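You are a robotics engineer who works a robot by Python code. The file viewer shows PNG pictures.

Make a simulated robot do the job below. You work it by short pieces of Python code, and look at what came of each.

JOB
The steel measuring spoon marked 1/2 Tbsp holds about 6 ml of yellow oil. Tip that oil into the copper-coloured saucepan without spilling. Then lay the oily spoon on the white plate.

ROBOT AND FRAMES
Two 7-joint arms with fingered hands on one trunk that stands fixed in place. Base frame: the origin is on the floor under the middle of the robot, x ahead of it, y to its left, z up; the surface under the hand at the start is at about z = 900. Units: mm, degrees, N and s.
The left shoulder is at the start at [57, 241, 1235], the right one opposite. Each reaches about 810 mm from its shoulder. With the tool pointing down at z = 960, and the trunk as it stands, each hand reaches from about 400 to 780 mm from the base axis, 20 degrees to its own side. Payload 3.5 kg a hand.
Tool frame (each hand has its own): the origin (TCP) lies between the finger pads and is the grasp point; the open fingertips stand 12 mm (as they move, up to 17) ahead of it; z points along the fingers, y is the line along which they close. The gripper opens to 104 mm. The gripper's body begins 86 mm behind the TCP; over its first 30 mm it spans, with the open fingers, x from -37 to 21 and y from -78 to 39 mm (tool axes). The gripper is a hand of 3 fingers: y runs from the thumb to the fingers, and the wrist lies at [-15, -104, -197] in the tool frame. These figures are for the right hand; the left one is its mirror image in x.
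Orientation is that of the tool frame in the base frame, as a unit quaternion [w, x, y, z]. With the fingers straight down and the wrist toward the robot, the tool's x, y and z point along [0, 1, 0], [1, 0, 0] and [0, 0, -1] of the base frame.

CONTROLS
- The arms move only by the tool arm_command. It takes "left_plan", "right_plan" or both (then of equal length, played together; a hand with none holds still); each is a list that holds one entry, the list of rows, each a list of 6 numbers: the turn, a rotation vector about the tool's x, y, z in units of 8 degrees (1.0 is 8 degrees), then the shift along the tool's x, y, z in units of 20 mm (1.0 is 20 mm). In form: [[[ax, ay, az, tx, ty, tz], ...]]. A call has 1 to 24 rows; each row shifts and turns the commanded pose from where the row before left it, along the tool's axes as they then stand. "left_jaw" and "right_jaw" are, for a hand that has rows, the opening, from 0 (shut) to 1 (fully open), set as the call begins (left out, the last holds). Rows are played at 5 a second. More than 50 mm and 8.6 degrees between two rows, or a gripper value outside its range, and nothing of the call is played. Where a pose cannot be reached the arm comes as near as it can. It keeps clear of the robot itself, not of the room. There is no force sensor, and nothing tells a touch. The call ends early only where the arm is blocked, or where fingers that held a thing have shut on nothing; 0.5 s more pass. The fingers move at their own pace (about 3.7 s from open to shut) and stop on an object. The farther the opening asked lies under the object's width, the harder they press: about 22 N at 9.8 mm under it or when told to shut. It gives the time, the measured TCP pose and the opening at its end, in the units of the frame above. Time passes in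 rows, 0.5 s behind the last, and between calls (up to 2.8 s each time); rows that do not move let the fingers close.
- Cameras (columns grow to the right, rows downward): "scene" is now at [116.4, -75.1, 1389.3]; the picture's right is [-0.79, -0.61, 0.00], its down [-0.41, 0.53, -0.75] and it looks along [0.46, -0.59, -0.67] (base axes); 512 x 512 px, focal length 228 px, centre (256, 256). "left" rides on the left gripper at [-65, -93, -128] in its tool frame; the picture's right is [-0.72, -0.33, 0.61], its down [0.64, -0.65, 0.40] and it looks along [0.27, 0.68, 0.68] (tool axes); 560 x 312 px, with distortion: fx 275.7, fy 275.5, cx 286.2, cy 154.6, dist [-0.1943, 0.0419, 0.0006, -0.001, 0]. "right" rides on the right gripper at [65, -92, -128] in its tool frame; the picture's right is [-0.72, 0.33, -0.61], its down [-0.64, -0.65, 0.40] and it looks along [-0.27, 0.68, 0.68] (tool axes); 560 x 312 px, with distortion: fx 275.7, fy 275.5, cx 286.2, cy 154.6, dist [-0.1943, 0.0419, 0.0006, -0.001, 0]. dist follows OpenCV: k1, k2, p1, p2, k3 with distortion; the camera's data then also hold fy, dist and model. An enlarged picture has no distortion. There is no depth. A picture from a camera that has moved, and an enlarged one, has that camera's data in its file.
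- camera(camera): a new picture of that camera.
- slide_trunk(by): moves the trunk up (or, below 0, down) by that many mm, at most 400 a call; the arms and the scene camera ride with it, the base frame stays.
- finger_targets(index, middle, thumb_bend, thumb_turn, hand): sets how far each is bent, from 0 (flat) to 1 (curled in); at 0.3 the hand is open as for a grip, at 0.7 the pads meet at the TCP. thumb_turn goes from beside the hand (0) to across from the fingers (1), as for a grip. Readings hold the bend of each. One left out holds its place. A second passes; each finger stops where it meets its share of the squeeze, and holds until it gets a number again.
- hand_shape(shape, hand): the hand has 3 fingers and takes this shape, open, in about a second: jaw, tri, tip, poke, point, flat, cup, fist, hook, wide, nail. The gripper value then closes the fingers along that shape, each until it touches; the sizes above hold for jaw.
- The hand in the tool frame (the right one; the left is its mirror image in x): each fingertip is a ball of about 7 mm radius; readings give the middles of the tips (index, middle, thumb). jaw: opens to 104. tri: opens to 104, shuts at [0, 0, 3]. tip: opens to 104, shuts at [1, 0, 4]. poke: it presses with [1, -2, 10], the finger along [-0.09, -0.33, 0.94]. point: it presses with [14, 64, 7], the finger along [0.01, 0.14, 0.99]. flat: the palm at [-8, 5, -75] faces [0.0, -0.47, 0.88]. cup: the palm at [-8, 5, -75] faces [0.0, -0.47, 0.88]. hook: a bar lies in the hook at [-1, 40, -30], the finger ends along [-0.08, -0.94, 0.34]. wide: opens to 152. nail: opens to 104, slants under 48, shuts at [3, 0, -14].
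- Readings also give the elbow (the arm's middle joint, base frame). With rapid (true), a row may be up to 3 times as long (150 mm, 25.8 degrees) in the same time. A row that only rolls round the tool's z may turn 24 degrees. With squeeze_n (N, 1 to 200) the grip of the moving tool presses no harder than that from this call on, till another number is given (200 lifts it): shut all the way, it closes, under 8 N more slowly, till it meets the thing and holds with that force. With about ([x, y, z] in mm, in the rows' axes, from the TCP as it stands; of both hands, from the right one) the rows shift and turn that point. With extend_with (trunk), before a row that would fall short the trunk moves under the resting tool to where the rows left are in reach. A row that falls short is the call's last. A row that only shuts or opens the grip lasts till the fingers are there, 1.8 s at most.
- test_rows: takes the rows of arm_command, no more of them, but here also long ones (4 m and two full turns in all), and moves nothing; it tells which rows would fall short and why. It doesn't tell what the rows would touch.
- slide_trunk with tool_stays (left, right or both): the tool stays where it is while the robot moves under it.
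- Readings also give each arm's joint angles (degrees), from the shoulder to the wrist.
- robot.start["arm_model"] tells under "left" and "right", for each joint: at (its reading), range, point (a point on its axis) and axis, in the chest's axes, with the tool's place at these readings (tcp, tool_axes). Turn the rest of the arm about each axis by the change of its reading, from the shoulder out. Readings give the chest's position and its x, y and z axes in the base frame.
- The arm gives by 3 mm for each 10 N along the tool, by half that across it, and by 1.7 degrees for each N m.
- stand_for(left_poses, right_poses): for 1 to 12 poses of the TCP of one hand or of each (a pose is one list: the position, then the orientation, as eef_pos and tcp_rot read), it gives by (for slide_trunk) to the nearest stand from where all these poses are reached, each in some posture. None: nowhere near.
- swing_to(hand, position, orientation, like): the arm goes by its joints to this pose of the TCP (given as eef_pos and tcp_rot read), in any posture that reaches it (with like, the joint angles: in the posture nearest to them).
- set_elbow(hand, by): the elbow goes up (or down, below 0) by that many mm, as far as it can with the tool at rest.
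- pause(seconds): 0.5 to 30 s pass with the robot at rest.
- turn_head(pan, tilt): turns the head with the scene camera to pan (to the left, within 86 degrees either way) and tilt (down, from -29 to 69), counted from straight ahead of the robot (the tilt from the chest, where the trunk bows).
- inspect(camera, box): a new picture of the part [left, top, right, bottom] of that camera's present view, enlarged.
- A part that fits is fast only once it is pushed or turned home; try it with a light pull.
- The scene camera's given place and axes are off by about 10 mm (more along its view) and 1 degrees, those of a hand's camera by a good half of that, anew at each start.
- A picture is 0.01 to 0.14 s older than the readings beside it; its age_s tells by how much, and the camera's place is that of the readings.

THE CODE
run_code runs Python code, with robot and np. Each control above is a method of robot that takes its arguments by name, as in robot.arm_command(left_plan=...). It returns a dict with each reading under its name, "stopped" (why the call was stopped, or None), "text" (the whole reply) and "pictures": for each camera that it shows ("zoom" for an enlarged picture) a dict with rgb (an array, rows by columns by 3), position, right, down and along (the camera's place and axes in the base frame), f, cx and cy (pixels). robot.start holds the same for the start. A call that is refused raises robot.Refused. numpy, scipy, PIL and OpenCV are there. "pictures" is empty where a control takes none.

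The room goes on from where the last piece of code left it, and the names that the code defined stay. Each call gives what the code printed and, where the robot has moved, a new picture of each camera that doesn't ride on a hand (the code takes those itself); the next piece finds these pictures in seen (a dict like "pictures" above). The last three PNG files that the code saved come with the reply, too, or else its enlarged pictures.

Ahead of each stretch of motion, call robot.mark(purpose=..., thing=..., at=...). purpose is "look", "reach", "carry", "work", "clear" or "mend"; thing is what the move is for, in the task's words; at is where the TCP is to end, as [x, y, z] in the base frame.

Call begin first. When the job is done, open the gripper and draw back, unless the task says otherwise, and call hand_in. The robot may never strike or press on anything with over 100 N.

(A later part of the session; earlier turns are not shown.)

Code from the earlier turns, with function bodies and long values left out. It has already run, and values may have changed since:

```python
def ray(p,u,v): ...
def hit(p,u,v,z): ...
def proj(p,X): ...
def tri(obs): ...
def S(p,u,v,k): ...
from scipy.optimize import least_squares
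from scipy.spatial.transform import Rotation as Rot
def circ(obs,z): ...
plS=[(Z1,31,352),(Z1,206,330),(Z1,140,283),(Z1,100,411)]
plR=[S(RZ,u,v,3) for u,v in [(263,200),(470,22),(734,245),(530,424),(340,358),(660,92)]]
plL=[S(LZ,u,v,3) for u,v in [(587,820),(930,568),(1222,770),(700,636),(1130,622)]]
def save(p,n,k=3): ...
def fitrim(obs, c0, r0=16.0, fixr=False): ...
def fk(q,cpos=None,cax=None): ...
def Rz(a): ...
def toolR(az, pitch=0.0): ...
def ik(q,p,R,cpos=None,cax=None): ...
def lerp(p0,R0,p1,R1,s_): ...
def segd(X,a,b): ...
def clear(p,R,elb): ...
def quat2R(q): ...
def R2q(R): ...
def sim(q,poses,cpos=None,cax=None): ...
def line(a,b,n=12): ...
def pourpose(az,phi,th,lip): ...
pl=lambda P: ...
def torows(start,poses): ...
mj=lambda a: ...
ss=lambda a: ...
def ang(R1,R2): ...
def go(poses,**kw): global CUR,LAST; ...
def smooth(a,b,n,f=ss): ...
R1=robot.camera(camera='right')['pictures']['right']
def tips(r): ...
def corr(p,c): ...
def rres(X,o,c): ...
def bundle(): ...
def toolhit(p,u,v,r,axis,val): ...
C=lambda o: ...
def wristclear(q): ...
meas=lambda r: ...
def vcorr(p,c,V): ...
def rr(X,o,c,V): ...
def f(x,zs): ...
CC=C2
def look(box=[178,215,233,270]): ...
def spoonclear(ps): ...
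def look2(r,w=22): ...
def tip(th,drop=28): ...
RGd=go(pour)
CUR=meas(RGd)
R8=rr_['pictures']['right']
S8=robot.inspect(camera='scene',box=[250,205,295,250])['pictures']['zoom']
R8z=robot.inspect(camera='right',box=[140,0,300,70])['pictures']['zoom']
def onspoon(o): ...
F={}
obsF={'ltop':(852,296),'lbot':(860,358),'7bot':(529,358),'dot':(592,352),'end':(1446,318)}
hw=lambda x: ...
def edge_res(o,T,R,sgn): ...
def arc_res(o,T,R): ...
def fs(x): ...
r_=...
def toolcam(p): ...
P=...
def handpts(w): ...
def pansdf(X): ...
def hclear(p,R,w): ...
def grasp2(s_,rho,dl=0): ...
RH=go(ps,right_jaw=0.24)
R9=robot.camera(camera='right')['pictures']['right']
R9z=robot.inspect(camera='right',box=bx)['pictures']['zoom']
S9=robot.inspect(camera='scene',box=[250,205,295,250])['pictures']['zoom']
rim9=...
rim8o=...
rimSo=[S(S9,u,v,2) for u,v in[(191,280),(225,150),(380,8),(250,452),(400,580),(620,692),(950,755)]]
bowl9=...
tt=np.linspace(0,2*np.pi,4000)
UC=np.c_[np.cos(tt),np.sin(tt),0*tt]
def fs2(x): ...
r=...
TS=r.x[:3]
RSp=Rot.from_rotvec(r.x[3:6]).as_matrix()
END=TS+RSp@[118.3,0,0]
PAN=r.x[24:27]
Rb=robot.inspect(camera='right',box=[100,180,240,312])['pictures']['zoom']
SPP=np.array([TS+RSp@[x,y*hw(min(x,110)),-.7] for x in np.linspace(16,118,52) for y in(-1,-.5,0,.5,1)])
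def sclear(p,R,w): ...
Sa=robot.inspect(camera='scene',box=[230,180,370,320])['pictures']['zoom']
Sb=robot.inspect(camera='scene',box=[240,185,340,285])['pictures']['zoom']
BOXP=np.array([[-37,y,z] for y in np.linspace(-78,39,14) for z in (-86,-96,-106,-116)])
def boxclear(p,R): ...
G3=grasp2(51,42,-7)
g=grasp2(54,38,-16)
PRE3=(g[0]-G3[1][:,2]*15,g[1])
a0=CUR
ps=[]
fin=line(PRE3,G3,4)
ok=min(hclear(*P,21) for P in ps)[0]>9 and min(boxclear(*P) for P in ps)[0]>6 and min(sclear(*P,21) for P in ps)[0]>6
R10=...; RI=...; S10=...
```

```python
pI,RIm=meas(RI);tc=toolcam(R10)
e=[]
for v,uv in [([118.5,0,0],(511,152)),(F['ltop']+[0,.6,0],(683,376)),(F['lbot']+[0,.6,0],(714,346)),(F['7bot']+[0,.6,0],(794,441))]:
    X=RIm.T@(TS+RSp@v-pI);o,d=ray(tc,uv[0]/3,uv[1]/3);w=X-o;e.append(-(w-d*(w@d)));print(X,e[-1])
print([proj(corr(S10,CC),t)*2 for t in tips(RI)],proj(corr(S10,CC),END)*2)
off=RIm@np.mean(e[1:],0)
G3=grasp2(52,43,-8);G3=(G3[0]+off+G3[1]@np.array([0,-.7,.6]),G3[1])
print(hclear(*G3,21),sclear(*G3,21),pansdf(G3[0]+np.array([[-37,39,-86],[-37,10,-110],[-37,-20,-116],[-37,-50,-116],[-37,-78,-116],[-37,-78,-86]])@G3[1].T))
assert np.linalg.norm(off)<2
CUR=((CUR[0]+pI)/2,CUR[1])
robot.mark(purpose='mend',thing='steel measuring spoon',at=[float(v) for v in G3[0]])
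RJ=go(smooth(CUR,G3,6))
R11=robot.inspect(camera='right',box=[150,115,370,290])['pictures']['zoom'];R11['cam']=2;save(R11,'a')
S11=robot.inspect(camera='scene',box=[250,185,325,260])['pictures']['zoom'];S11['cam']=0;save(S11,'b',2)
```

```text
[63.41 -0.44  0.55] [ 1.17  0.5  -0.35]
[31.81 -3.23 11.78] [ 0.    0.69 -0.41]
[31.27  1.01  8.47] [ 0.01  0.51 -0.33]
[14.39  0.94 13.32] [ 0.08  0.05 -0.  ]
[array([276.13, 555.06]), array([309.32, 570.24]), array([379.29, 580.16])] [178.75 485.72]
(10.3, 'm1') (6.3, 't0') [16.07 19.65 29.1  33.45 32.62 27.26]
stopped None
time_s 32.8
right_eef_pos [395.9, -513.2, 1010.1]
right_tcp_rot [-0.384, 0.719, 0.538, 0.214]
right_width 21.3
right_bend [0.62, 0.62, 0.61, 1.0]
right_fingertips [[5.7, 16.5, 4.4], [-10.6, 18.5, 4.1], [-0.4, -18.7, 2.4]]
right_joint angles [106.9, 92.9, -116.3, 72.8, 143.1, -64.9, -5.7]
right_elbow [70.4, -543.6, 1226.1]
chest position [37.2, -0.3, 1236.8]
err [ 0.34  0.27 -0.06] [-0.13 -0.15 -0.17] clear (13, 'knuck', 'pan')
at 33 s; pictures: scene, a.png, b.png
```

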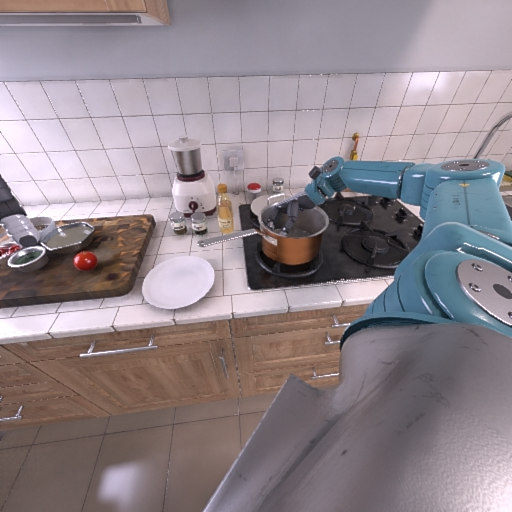

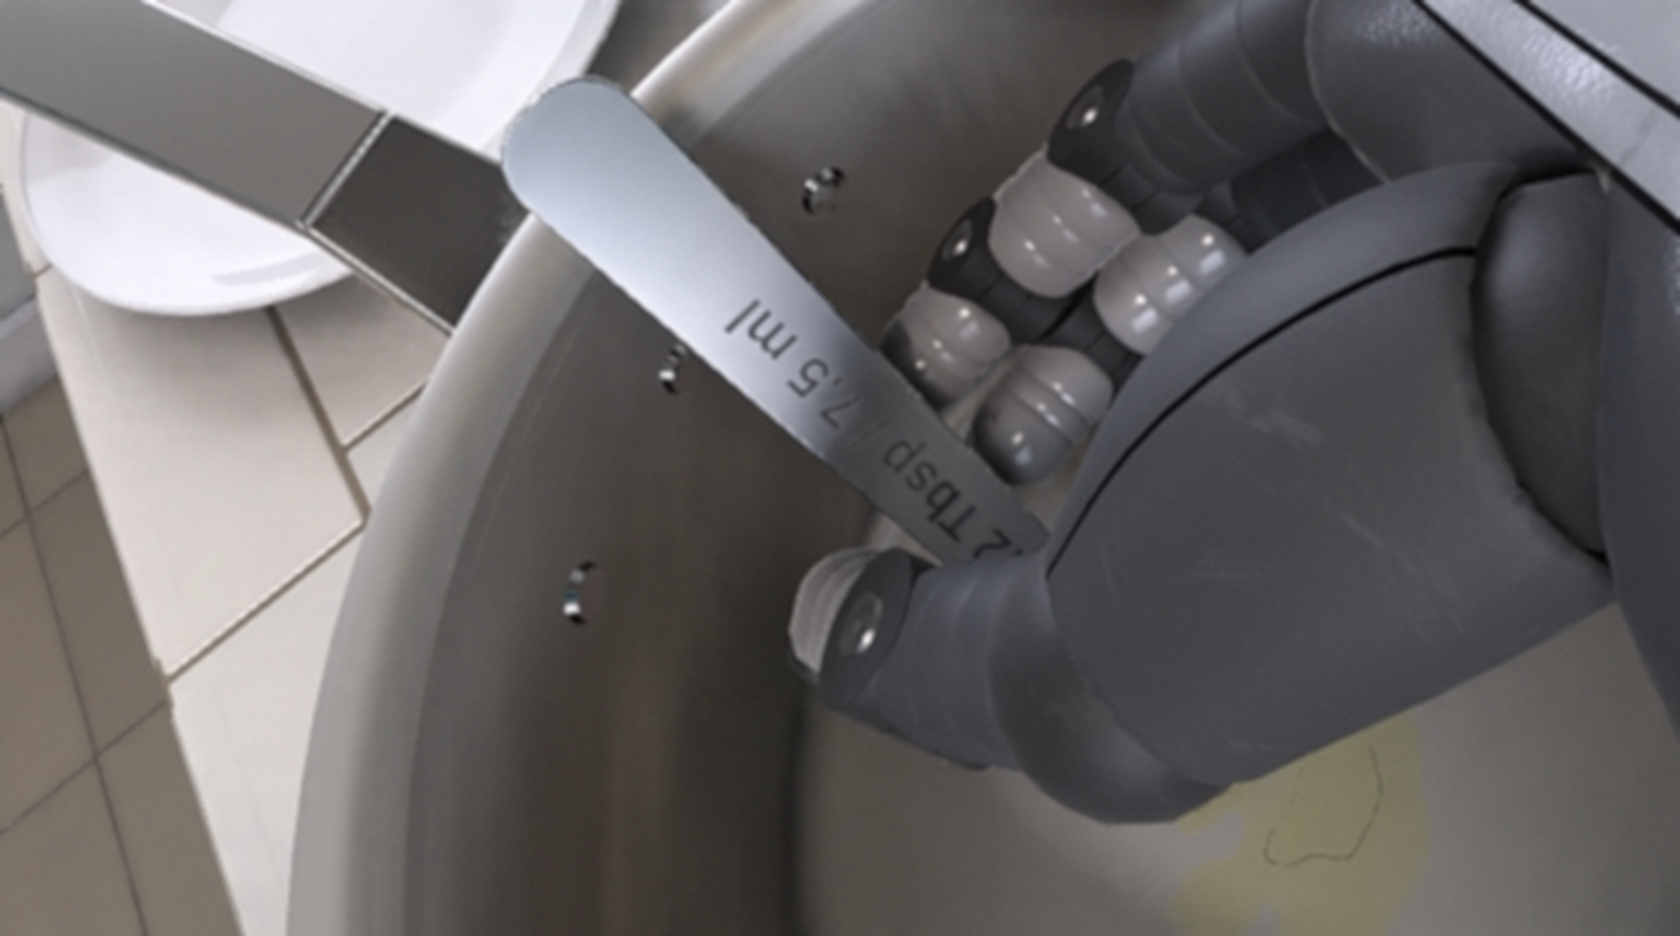

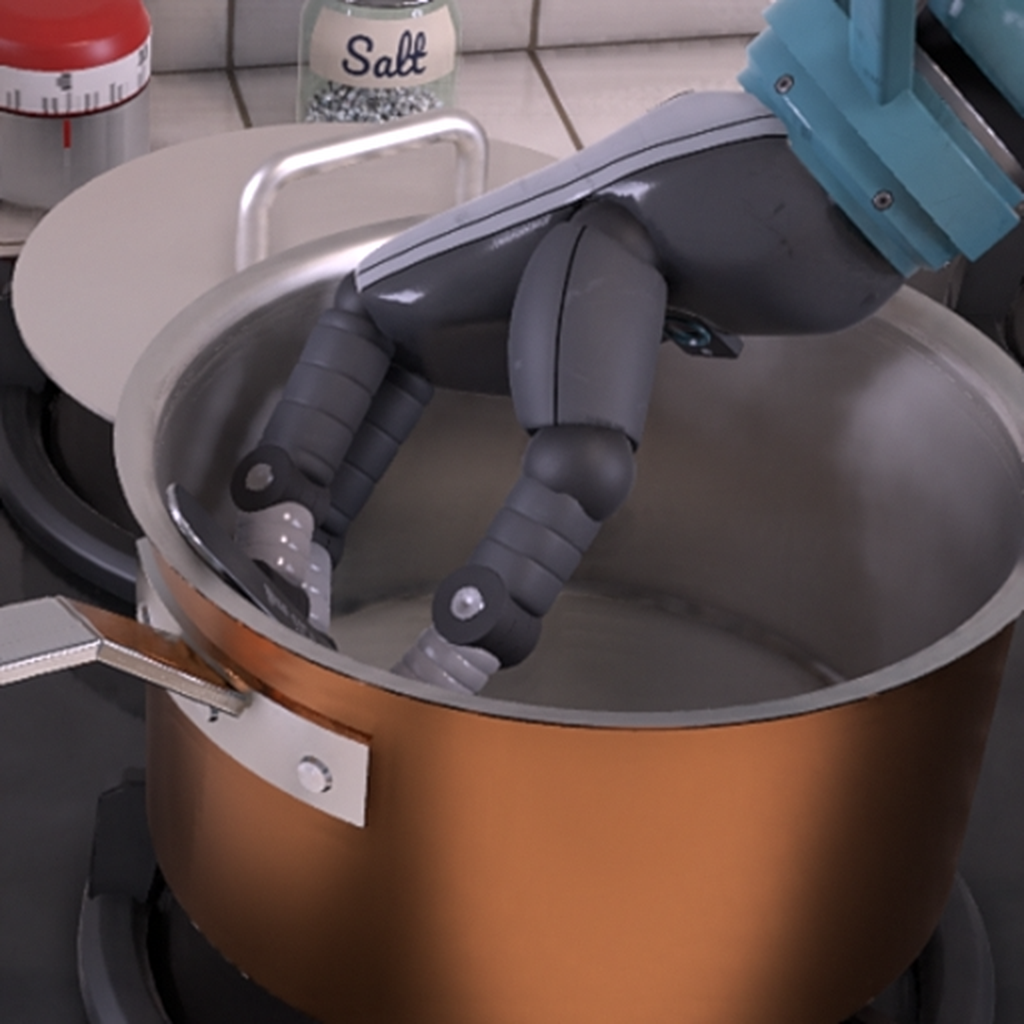

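```python
pJ,RJm=meas(RJ);tc=toolcam(R11);e=[]
for v,uv in [([118.5,0,0],(531,102)),(F['ltop']+[0,.6,0],(725,332)),(F['lbot']+[0,.6,0],(758,299)),(F['7bot']+[0,.6,0],(854,399))]:
    X=RJm.T@(TS+RSp@v-pJ);o,d=ray(tc,uv[0]/3,uv[1]/3);w=X-o;e.append(-(w-d*(w@d)));print(X,e[-1])
cs=[RJm.T@(TS+RSp@[s_,0,-.7]-pJ)+np.mean(e[1:],0) for s_ in (58,52,41)];print(cs)
assert abs(cs[1][1])<2.2 and abs(cs[1][2]-2.8)<1.5
robot.mark(purpose='mend',thing='steel measuring spoon',at=[float(v) for v in CUR[0]])
RK=go([CUR]*2,right_jaw=0.0,squeeze_n=12)
R12=robot.inspect(camera='right',box=[150,115,370,290])['pictures']['zoom'];R12['cam']=2;save(R12,'a')
S12=robot.inspect(camera='scene',box=[250,185,325,260])['pictures']['zoom'];S12['cam']=0;save(S12,'b',2)
```

```text
[65.47 -0.27 -7.18] [ 0.93  1.35 -1.  ]
[32.68 -2.91 -0.1 ] [ 0.38  1.16 -0.68]
[32.54  1.04 -3.79] [ 0.16  1.12 -0.76]
[15.16  0.95 -1.27] [ 0.07  0.62 -0.4 ]
[array([5.86, 0.98, 1.3 ]), array([-0.08,  0.96,  2.15]), array([-10.97,   0.92,   3.71])]
stopped None
time_s 34.7
right_eef_pos [396.0, -513.3, 1010.1]
right_tcp_rot [-0.384, 0.72, 0.537, 0.214]
right_width 0.1
right_bend [0.71, 0.71, 0.69, 1.0]
right_fingertips [[6.0, 2.9, 2.1], [-10.7, 4.9, 3.2], [0.4, -8.2, 1.7]]
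right_joint angles [106.9, 92.9, -116.2, 72.8, 143.0, -64.8, -5.6]
right_elbow [70.4, -543.6, 1226.1]
chest position [37.3, -0.3, 1236.8]
err [ 0.44  0.17 -0.06] [-0.2  -0.13 -0.03] clear (13, 'knuck', 'pan')
at 35 s; pictures: scene, a.png, b.png
```

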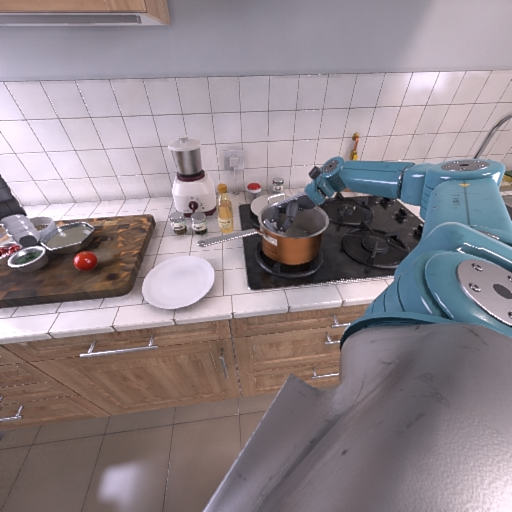

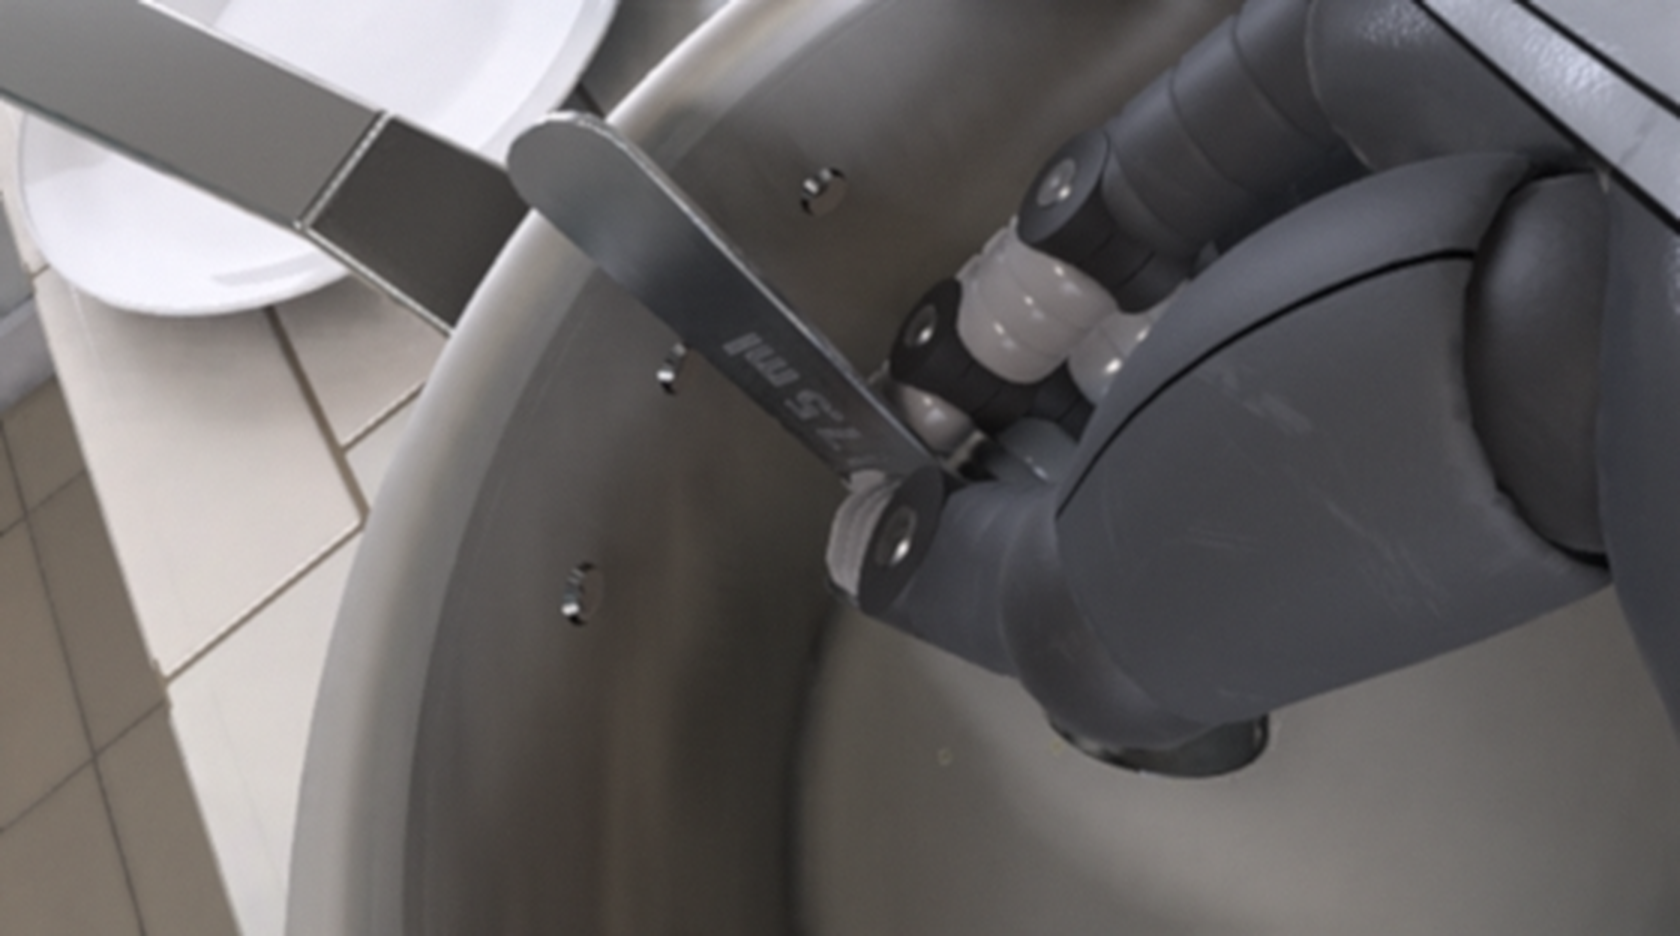

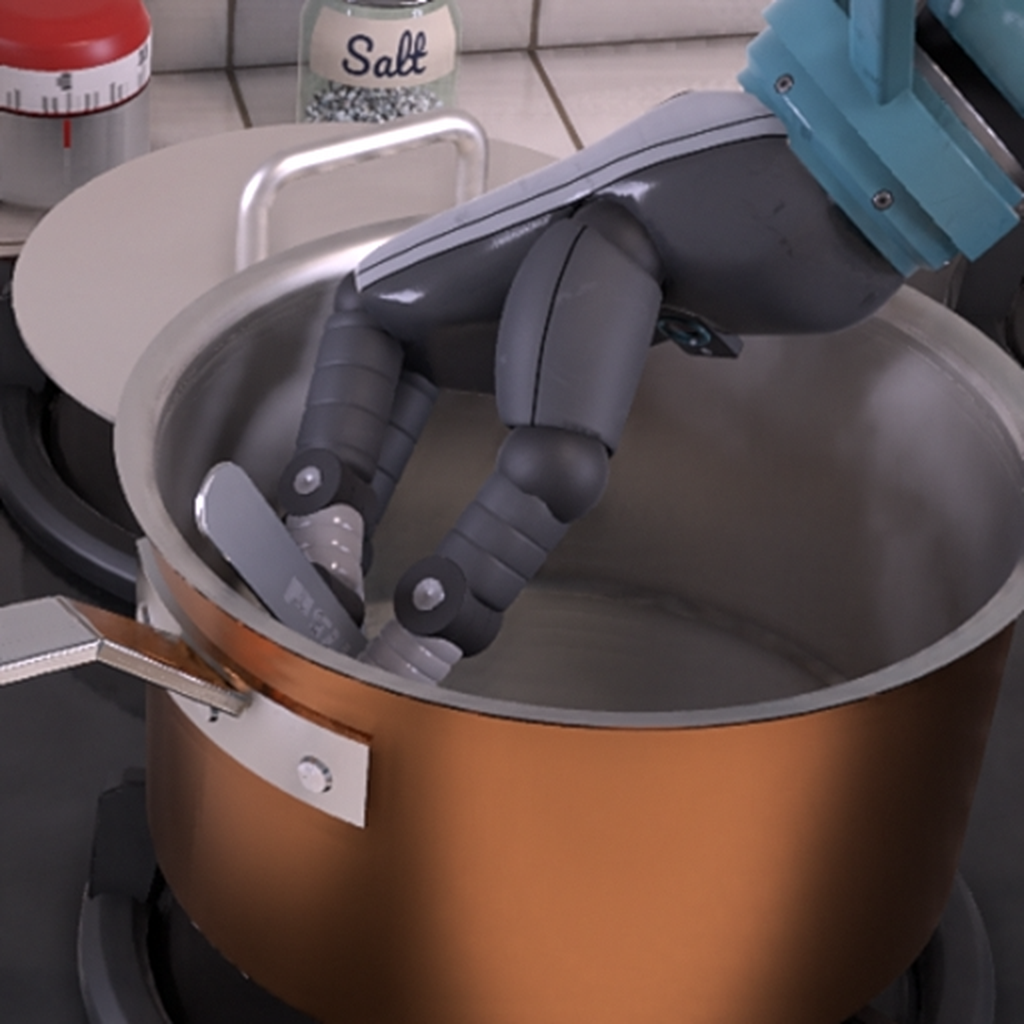

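```python
pK,RKm=meas(RK);tc=toolcam(R12)
def w2t(p,r):
    q=corr(p,CC);pp,R=meas(r);q['position']=R.T@(q['position']-pp)
    for k in('right','down','along'): q[k]=R.T@q[k]
    return q
sc=w2t(S12,RK)
def fit_in_hand(ptsobs,edges,x0,rim=[]):
    def f(x):
        T=x[:3];R=Rot.from_rotvec(x[3:]).as_matrix();out=[]
        for v,o,sg in ptsobs:
            a,d=ray(*o);w=T+R@np.array(v)-a;out+=list((w-d*(w@d))/sg)
        for o,sn,sg in edges:
            a,d=ray(*o);A=T+R@[20,sn*hw(20),0];B=T+R@[110,sn*hw(110),0];n=np.cross(B-A,d);out.append((A-a)@n/np.linalg.norm(n)/sg)
        return out
    r=least_squares(f,x0);return r.x[:3],Rot.from_rotvec(r.x[3:]).as_matrix(),r.fun
x0=np.r_[-52,0,10,Rot.from_matrix(np.array([[1,0,0],[0,0,1],[0,-1,0.]]).T).as_rotvec()]
Th,Rh_,res=fit_in_hand([([118.5,0,0],S(tc,525,130,3),1),(F['ltop']+[0,.6,0],S(tc,730,353,3),.6),(F['lbot']+[0,.6,0],S(tc,750,333,3),.6),([118.5,0,0],S(sc,210,472,2),1)],
 [(S(tc,600,135,3),-1,.3),(S(tc,920,455,3),-1,.3),(S(tc,530,207,3),1,.3),(S(tc,845,483,3),1,.3),(S(sc,250,482,2),-1,.7),(S(sc,365,640,2),-1,.7),(S(sc,210,535,2),1,.7),(S(sc,280,620,2),1,.7)],x0)
print(Th,Rh_,res.round(1),[Th+Rh_@[s_,0,0] for s_ in (41,52,58,118)],sep='\n')
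print('bowl world',pK+RKm@Th,'face normal',RKm@Rh_[:,2])
R12b=robot.inspect(camera='right',box=[250,170,320,225])['pictures']['zoom'];save(R12b,'a')
R12f=robot.camera(camera='right')['pictures']['right'];save(R12f,'b')
```

```text
[-50.8   -1.29  10.53]
[[ 0.98  0.21 -0.07]
 [-0.05 -0.09 -0.99]
 [-0.21  0.97 -0.08]]
[ 0.  -0.3  0.2  1.4  0.   0.3 -0.6  0.1 -0.3 -0.8 -0.2  1.4 -0.3 -0.1
 -0.1  0.1 -0.8 -0.2  0.   0.1]
[array([-10.79,  -3.35,   1.82]), array([-0.06, -3.9 , -0.52]), array([ 5.8, -4.2, -1.8]), array([ 64.35,  -7.2 , -14.54])]
bowl world [ 376.84 -535.83  967.45] face normal [-0.95  0.02  0.32]
at 35 s; pictures: a.png, b.png
```

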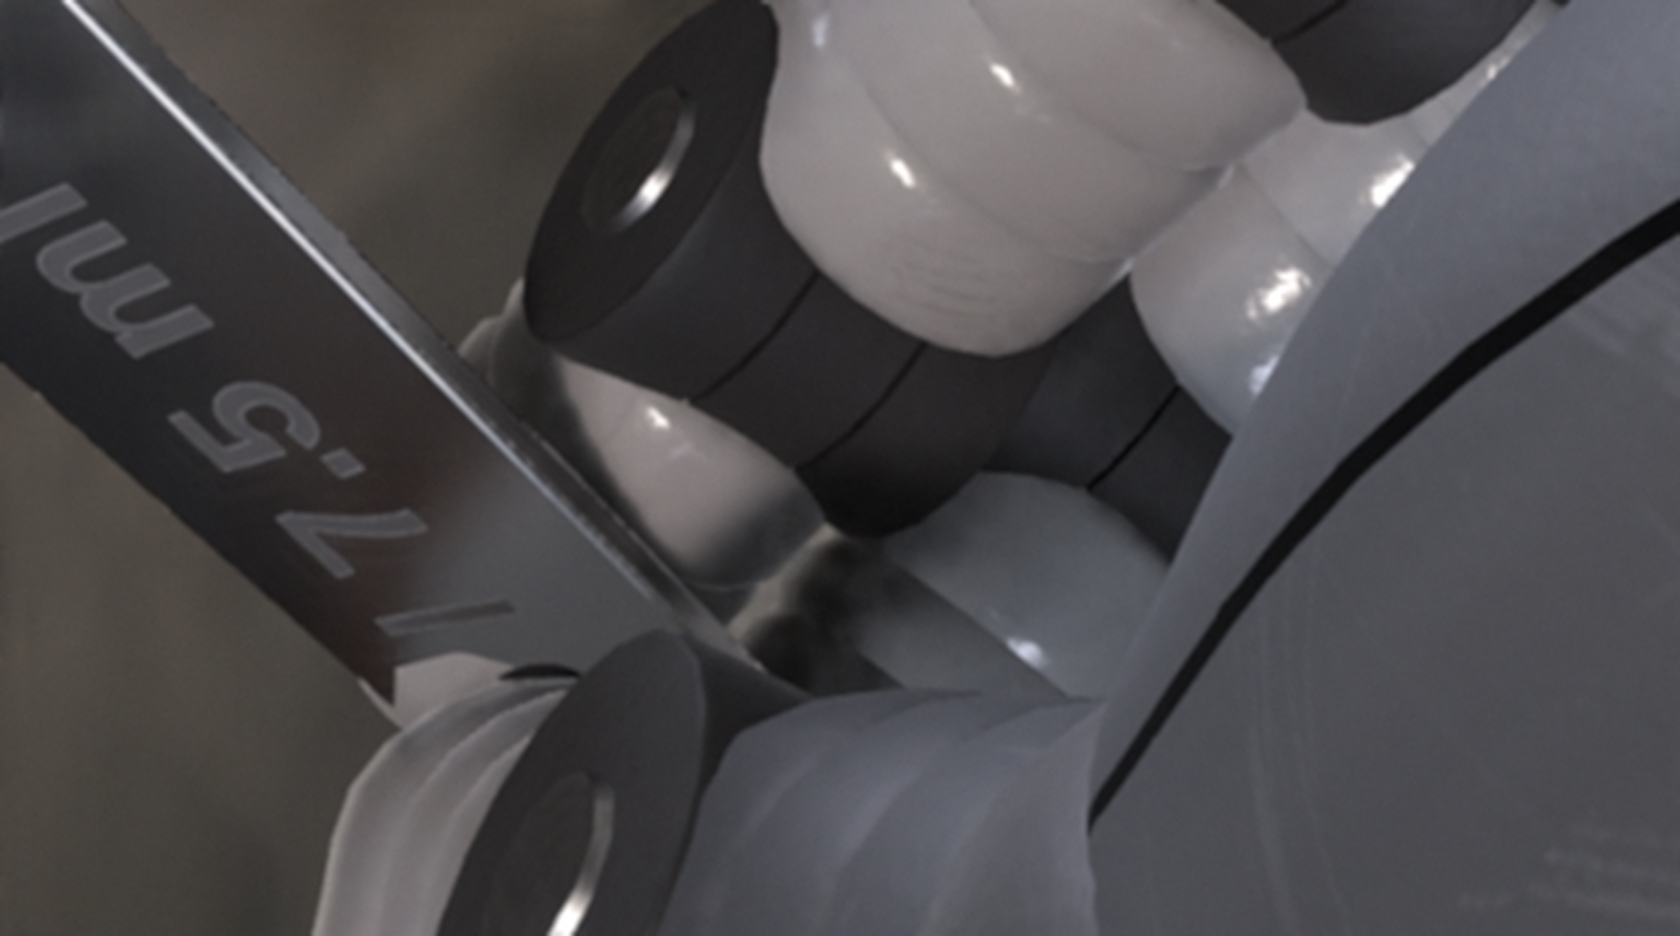

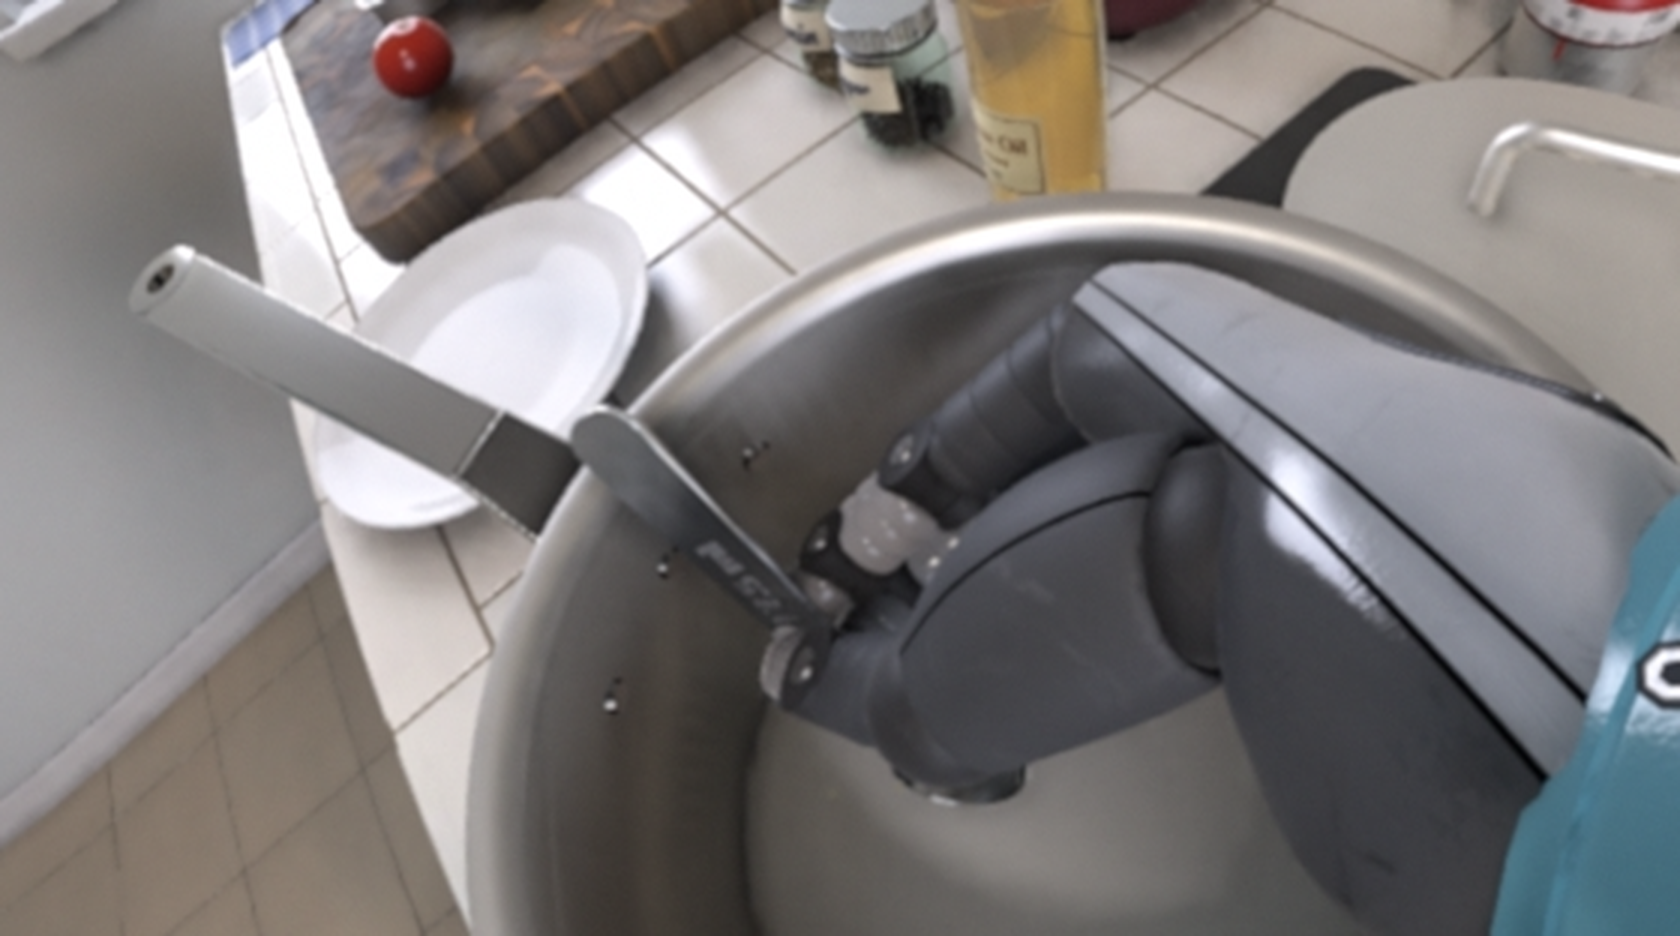

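```python
def Rx(a): return Rot.from_euler('x',a,degrees=True).as_matrix()
SH=np.array([Th+Rh_@[x,y*hw(min(x,110)),-.7] for x in np.linspace(16,116,30) for y in(-1,0,1)])
def heldclear(p,R): return round(float(pansdf(p+SH@R.T).min()),1),round(float(pansdf((p+R@Th)[None])[0]-16),1)
RDr=toolR(62,18)@Rx(-20);print('face',RDr@Rh_[:,2],'axis',RDr@Rh_[:,0],np.linalg.norm(ang(CUR[1],RDr)))
a0=CUR;b0=a0[0]+a0[1]@Th;b1=np.array([378,-552,1052.]);ps=[]
for a in np.linspace(0,1,14)[1:]:
    u=ss(a);R=lerp(*a0,a0[0],RDr,ss(max(0,(a-.08)/.92)))[1]
    b=b0+(b1-b0)*np.array([u,1-(1-u)**2,1-(1-u)**1.3]);ps.append((b-R@Th,R))
print([hclear(*P,2) for P in ps]);print([heldclear(*P) for P in [CUR]+ps])
t=robot.test_rows(right_plan=[torows(CUR,ps)])['text'];print(t,sim(RK['right_joint angles'],ps))
assert 'every row' in t and min(hclear(*P,2) for P in ps)[0]>8 and min(heldclear(*P)[0] for P in ps)>=heldclear(*CUR)[0]-.3
robot.mark(purpose='work',thing='tip the rest of the oil into the copper-coloured saucepan',at=[float(v) for v in ps[-1][0]])
RL_=go(ps+[ps[-1]]*6)
R13=robot.inspect(camera='right',box=[150,115,370,290])['pictures']['zoom'];R13['cam']=2;save(R13,'a')
S13=robot.inspect(camera='scene',box=[245,175,320,250])['pictures']['zoom'];S13['cam']=0;save(S13,'b',2)
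R13f=robot.camera(camera='right')['pictures']['right'];R13f['cam']=2;save(R13f,'c')
```

```text
face [-0.84  0.47 -0.27] axis [0.3  0.83 0.48] 54.97921628951845
[(13.5, 'p20'), (13.7, 'p20'), (17.0, 'p20'), (18.5, 'i0'), (19.1, 'i0'), (19.5, 'i0'), (21.6, 'i0'), (25.0, 'i0'), (26.7, 't0'), (27.5, 't0'), (27.7, 't0'), (27.4, 't0'), (27.2, 't0')]
[(2.7, -5.5), (3.9, -3.9), (6.7, 0.7), (10.1, 8.0), (13.8, 17.4), (17.8, 28.1), (21.9, 39.2), (25.6, 50.0), (28.5, 56.0), (30.7, 56.9), (31.8, 57.3), (32.1, 57.5), (31.8, 57.7), (31.5, 57.7)]
every row is in reach
right fingertips at the last pose, as now bent (base frame): [[404.0, -507.0, 1077.0], [397.0, -523.0, 1074.0], [392.0, -507.0, 1074.0]] (array([ 106.01,  117.6 , -100.85,  129.96,   47.21,  -43.  ,   67.2 ]), array([ -55.45, -520.26, 1210.22]), (13, 'knuck', 'pan'), np.float64(0.001))
stopped None
time_s 38.8
right_eef_pos [397.0, -511.6, 1077.8]
right_tcp_rot [0.067, 0.848, 0.478, 0.22]
right_width 0.2
right_bend [0.71, 0.71, 0.69, 1.0]
right_fingertips [[6.0, 3.8, 3.8], [-10.7, 4.9, 3.2], [0.4, -8.2, 1.7]]
right_joint angles [111.8, 118.2, -103.6, 130.1, 49.1, -45.7, 63.9]
right_elbow [-55.0, -521.1, 1193.9]
chest position [37.5, -0.3, 1236.1]
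err [-0.08 -0.56  0.27] [ 0.1  -0.01 -0.  ] clear (31, 'thumb', 'pan')
at 39 s; pictures: scene, a.png, b.png, c.png
```

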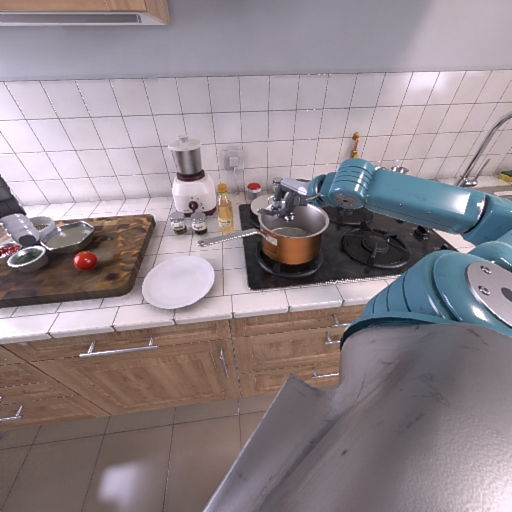

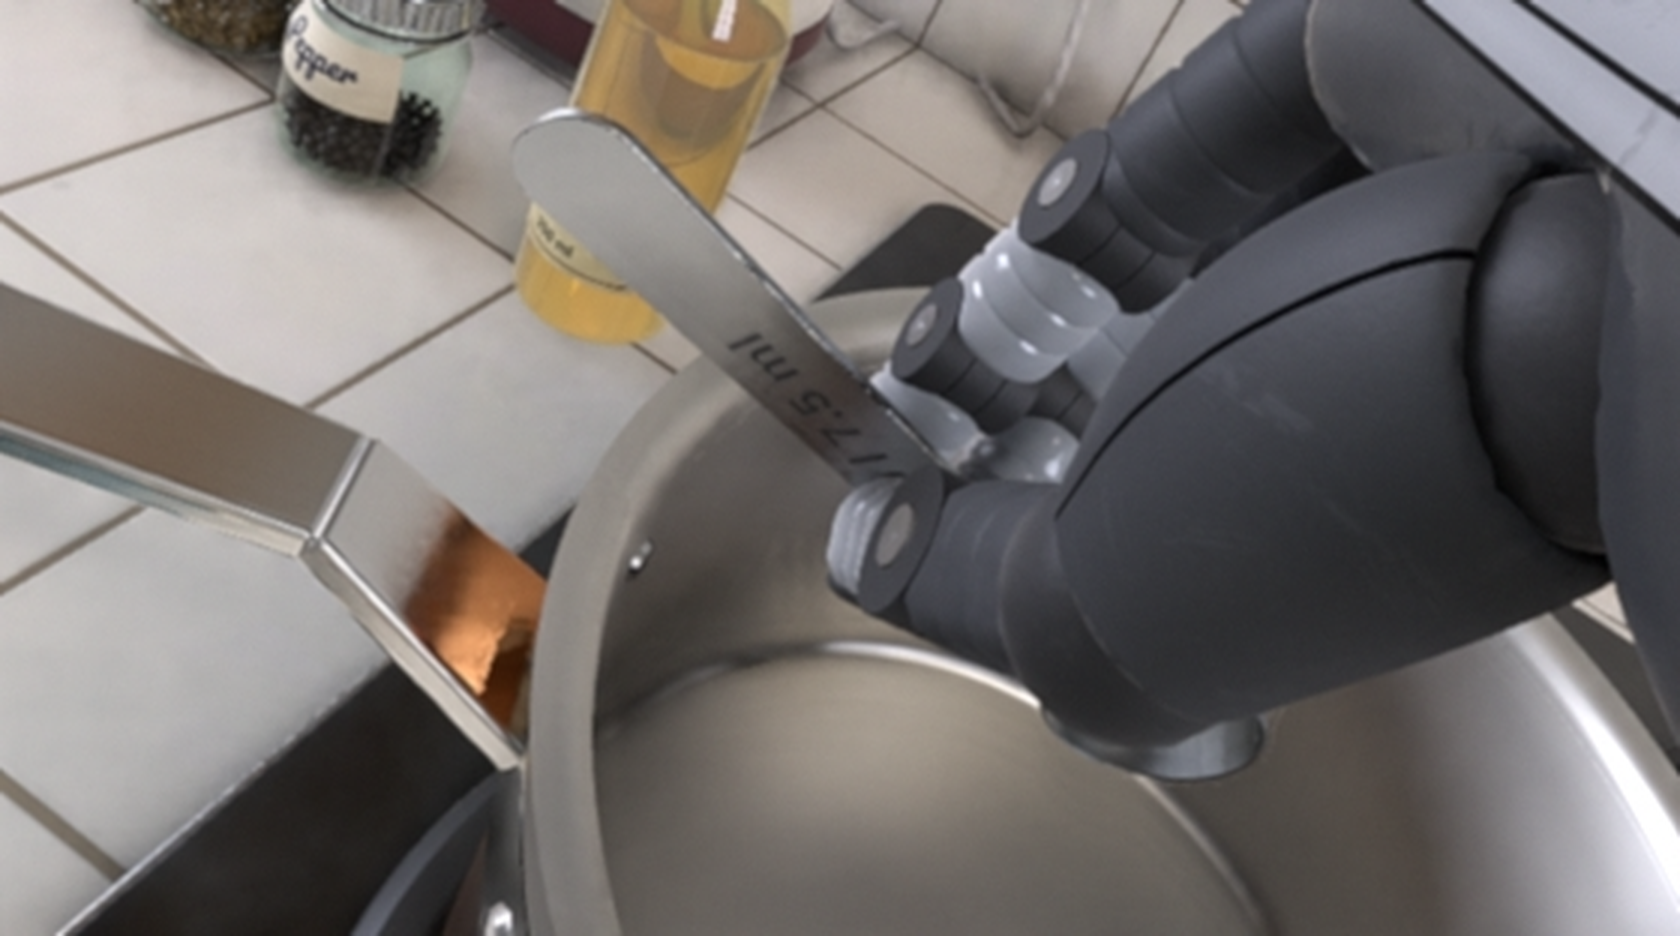

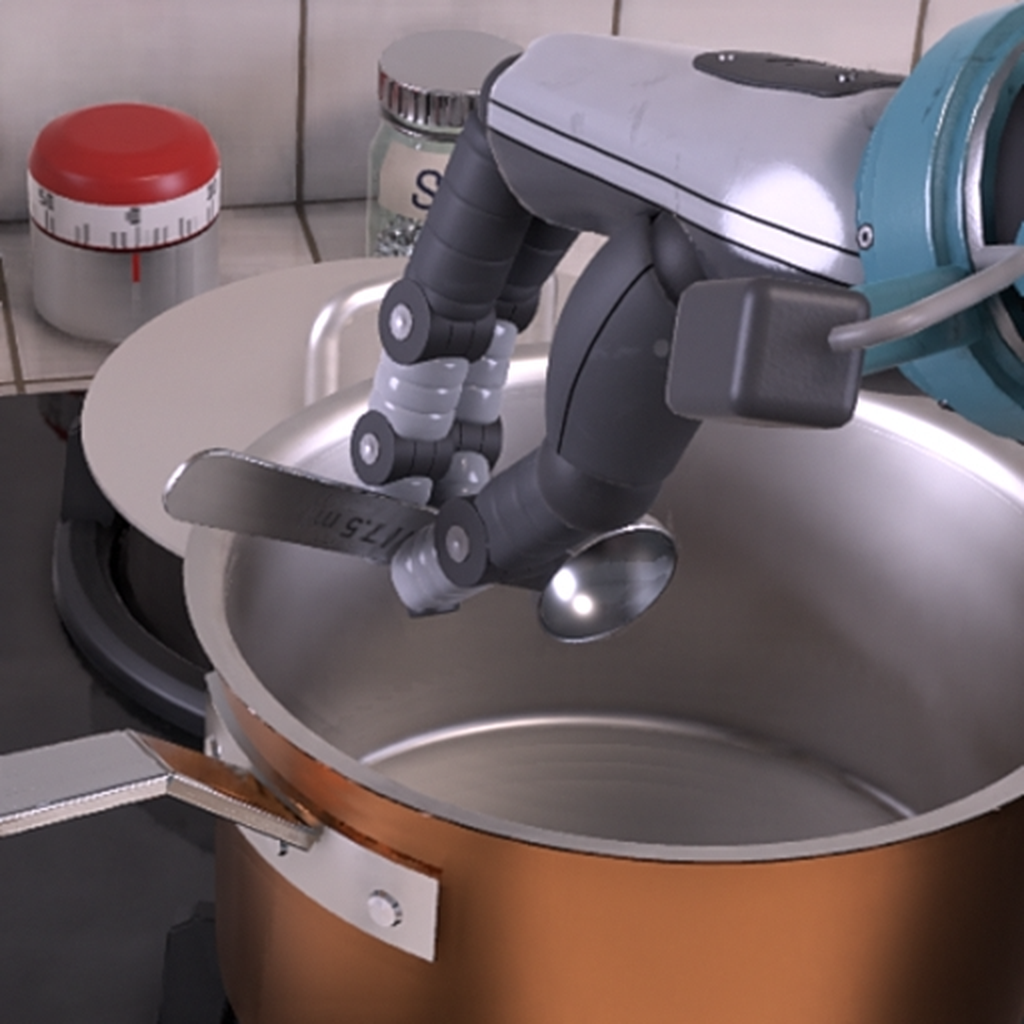

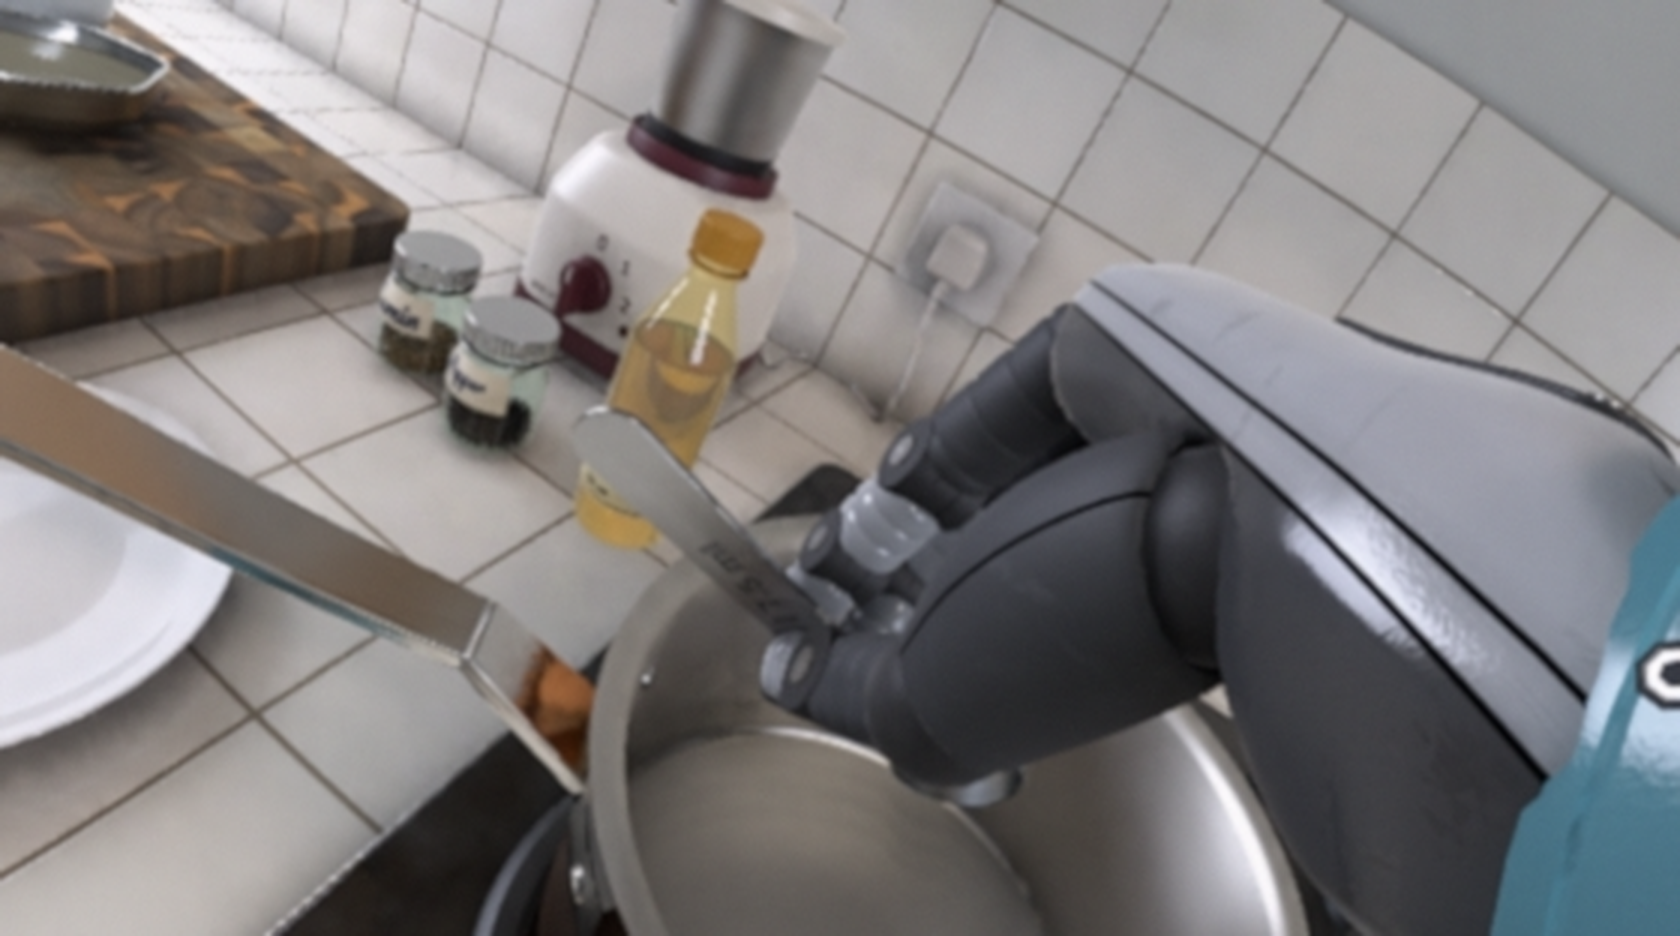

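```python
prim=[C(S(R13f,u,v,3)) for u,v in[(230,580),(190,645),(100,708),(0,748),(90,385),(180,428)]]+[C(S(R12f,u,v,3)) for u,v in[(550,198),(645,270),(400,527),(315,470),(400,275)]]+[C(o) for o in plS+plR+plL]+[C(S(R1,u,v,3)) for u,v in[(5,714),(220,676),(400,704),(510,760),(670,928)]]
for z in (914,916,918,920): print(z,circ(prim,z))
PL=circ(prim,918)[0][:2]
near=[C(S(R13f,u,v,3)) for u,v in[(125,540),(110,585),(60,628),(0,650)]];far=[C(S(R12f,u,v,3)) for u,v in[(410,365),(445,320),(490,290)]]
for z in (902,904,906,908,910): print(z,np.array([np.linalg.norm(hit(*o,z)[:2]-PL) for o in near]),np.array([np.linalg.norm(hit(*o,z)[:2]-PL) for o in far]))
tc=toolcam(R13);sc=w2t(S13,RL_)
x0=np.r_[Th,Rot.from_matrix(Rh_).as_rotvec()]
Th,Rh_,res=fit_in_hand([([118.5,0,0],S(tc,531,130,3),1),(F['ltop']+[0,.6,0],S(tc,733,351,3),.6),(F['lbot']+[0,.6,0],S(tc,754,333,3),.6),([118.5,0,0],S(sc,181,471,2),1),([0,0,0],S(sc,608,583,2),.6)],
 [(S(tc,615,135,3),-1,.3),(S(tc,925,455,3),-1,.3),(S(tc,535,203,3),1,.3),(S(tc,848,480,3),1,.3),(S(sc,240,458,2),-1,.7),(S(sc,430,512,2),-1,.7),(S(sc,190,524,2),1,.7),(S(sc,385,562,2),1,.7)],x0)
print(Th,Rh_,res.round(1),sep='\n')
AZD=55
RD_=toolR(AZD,-2)@Rx(25);print('face',RD_@Rh_[:,2],'axis',RD_@Rh_[:,0],'bowl',RD_@Th)
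P,r_,nm=handpts(22);print('lowest open',((P@RD_.T)[:,2]-r_).min())
```

```text
Traceback (most recent call last):
  File "code39", line 1, in <module>
    prim=[C(S(R13f,u,v,3)) for u,v in[(230,580),(190,645),(100,708),(0,748),(90,385),(180,428)]]+[C(S(R12f,u,v,3)) for u,v in[(550,198),(645,270),(400,527),(315,470),(400,275)]]+[C(o) for o in plS+plR+plL]+[C(S(R1,u,v,3)) for u,v in[(5,714),(220,676),(400,704),(510,760),(670,928)]]
                                                                                                  ~^^^^^^^^^^^^^^^
  File "code15", line 1, in <lambda>
    C=lambda o:(corr(o[0],CC),o[1],o[2])
                ~~~~^^^^^^^^^
  File "code13", line 5, in corr
    c=c[6*p['cam']:6*p['cam']+6];B=np.c_[p['right'],p['down'],p['along']];q=dict(p)
          ~^^^^^^^
KeyError: 'cam'
at 39 s; pictures: none, as the robot has not moved
```

```python
R12f['cam']=2
prim=[C(S(R13f,u,v,3)) for u,v in[(230,580),(190,645),(100,708),(0,748),(90,385),(180,428)]]+[C(S(R12f,u,v,3)) for u,v in[(550,198),(645,270),(400,527),(315,470),(400,275)]]+[C(o) for o in plS+plR+plL]+[C(S(R1,u,v,3)) for u,v in[(5,714),(220,676),(400,704),(510,760),(670,928)]]
for z in (914,916,918,920): print(z,circ(prim,z))
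PL=circ(prim,918)[0][:2]
near=[C(S(R13f,u,v,3)) for u,v in[(125,540),(110,585),(60,628),(0,650)]];far=[C(S(R12f,u,v,3)) for u,v in[(410,365),(445,320),(490,290)]]
for z in (902,904,906,908,910): print(z,np.array([np.linalg.norm(hit(*o,z)[:2]-PL) for o in near]),np.array([np.linalg.norm(hit(*o,z)[:2]-PL) for o in far]))
tc=toolcam(R13);sc=w2t(S13,RL_)
x0=np.r_[Th,Rot.from_matrix(Rh_).as_rotvec()]
Th,Rh_,res=fit_in_hand([([118.5,0,0],S(tc,531,130,3),1),(F['ltop']+[0,.6,0],S(tc,733,351,3),.6),(F['lbot']+[0,.6,0],S(tc,754,333,3),.6),([118.5,0,0],S(sc,181,471,2),1),([0,0,0],S(sc,608,583,2),.6)],
 [(S(tc,615,135,3),-1,.3),(S(tc,925,455,3),-1,.3),(S(tc,535,203,3),1,.3),(S(tc,848,480,3),1,.3),(S(sc,240,458,2),-1,.7),(S(sc,430,512,2),-1,.7),(S(sc,190,524,2),1,.7),(S(sc,385,562,2),1,.7)],x0)
print(Th,Rh_,res.round(1),sep='\n')
AZD=55
RD_=toolR(AZD,-2)@Rx(25);print('face',RD_@Rh_[:,2],'axis',RD_@Rh_[:,0],'bowl',RD_@Th)
P,r_,nm=handpts(22);print('lowest open',((P@RD_.T)[:,2]-r_).min())
```

```text
914 (array([ 562.15, -273.53,  101.22]), np.float64(7.8483168527964295))
916 (array([ 560.91, -273.93,  100.77]), np.float64(5.588061196269294))
918 (array([ 559.66, -274.32,  100.33]), np.float64(3.8867498116506027))
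920 (array([ 558.42, -274.71,   99.91]), np.float64(3.165646126813101))
902 [54.23 51.79 49.68 47.69] [60.11 60.25 59.18]
904 [54.17 52.66 51.24 49.45] [57.31 57.05 56.37]
906 [54.19 53.59 52.81 51.22] [54.55 53.86 53.6 ]
908 [54.29 54.57 54.39 52.98] [51.83 50.66 50.87]
910 [54.47 55.6  55.99 54.75] [49.17 47.46 48.19]
[-49.87  -0.67  10.2 ]
[[ 0.97  0.23 -0.09]
 [-0.07 -0.1  -0.99]
 [-0.24  0.97 -0.08]]
[ 0.6 -0.   0.   1.4  0.4  0.1 -0.5  0.7 -0.6 -1.3 -2.1  1.1 -0.4 -1.3
  0.8  0.4 -1.1  0.1 -0.3  0.3  0.4 -0.4  0.1]
face [-0.75  0.44  0.49] axis [0.59 0.78 0.21] bowl [-32.79 -38.26  -7.21]
lowest open -18.282036545145807
at 39 s; pictures: none, as the robot has not moved
```

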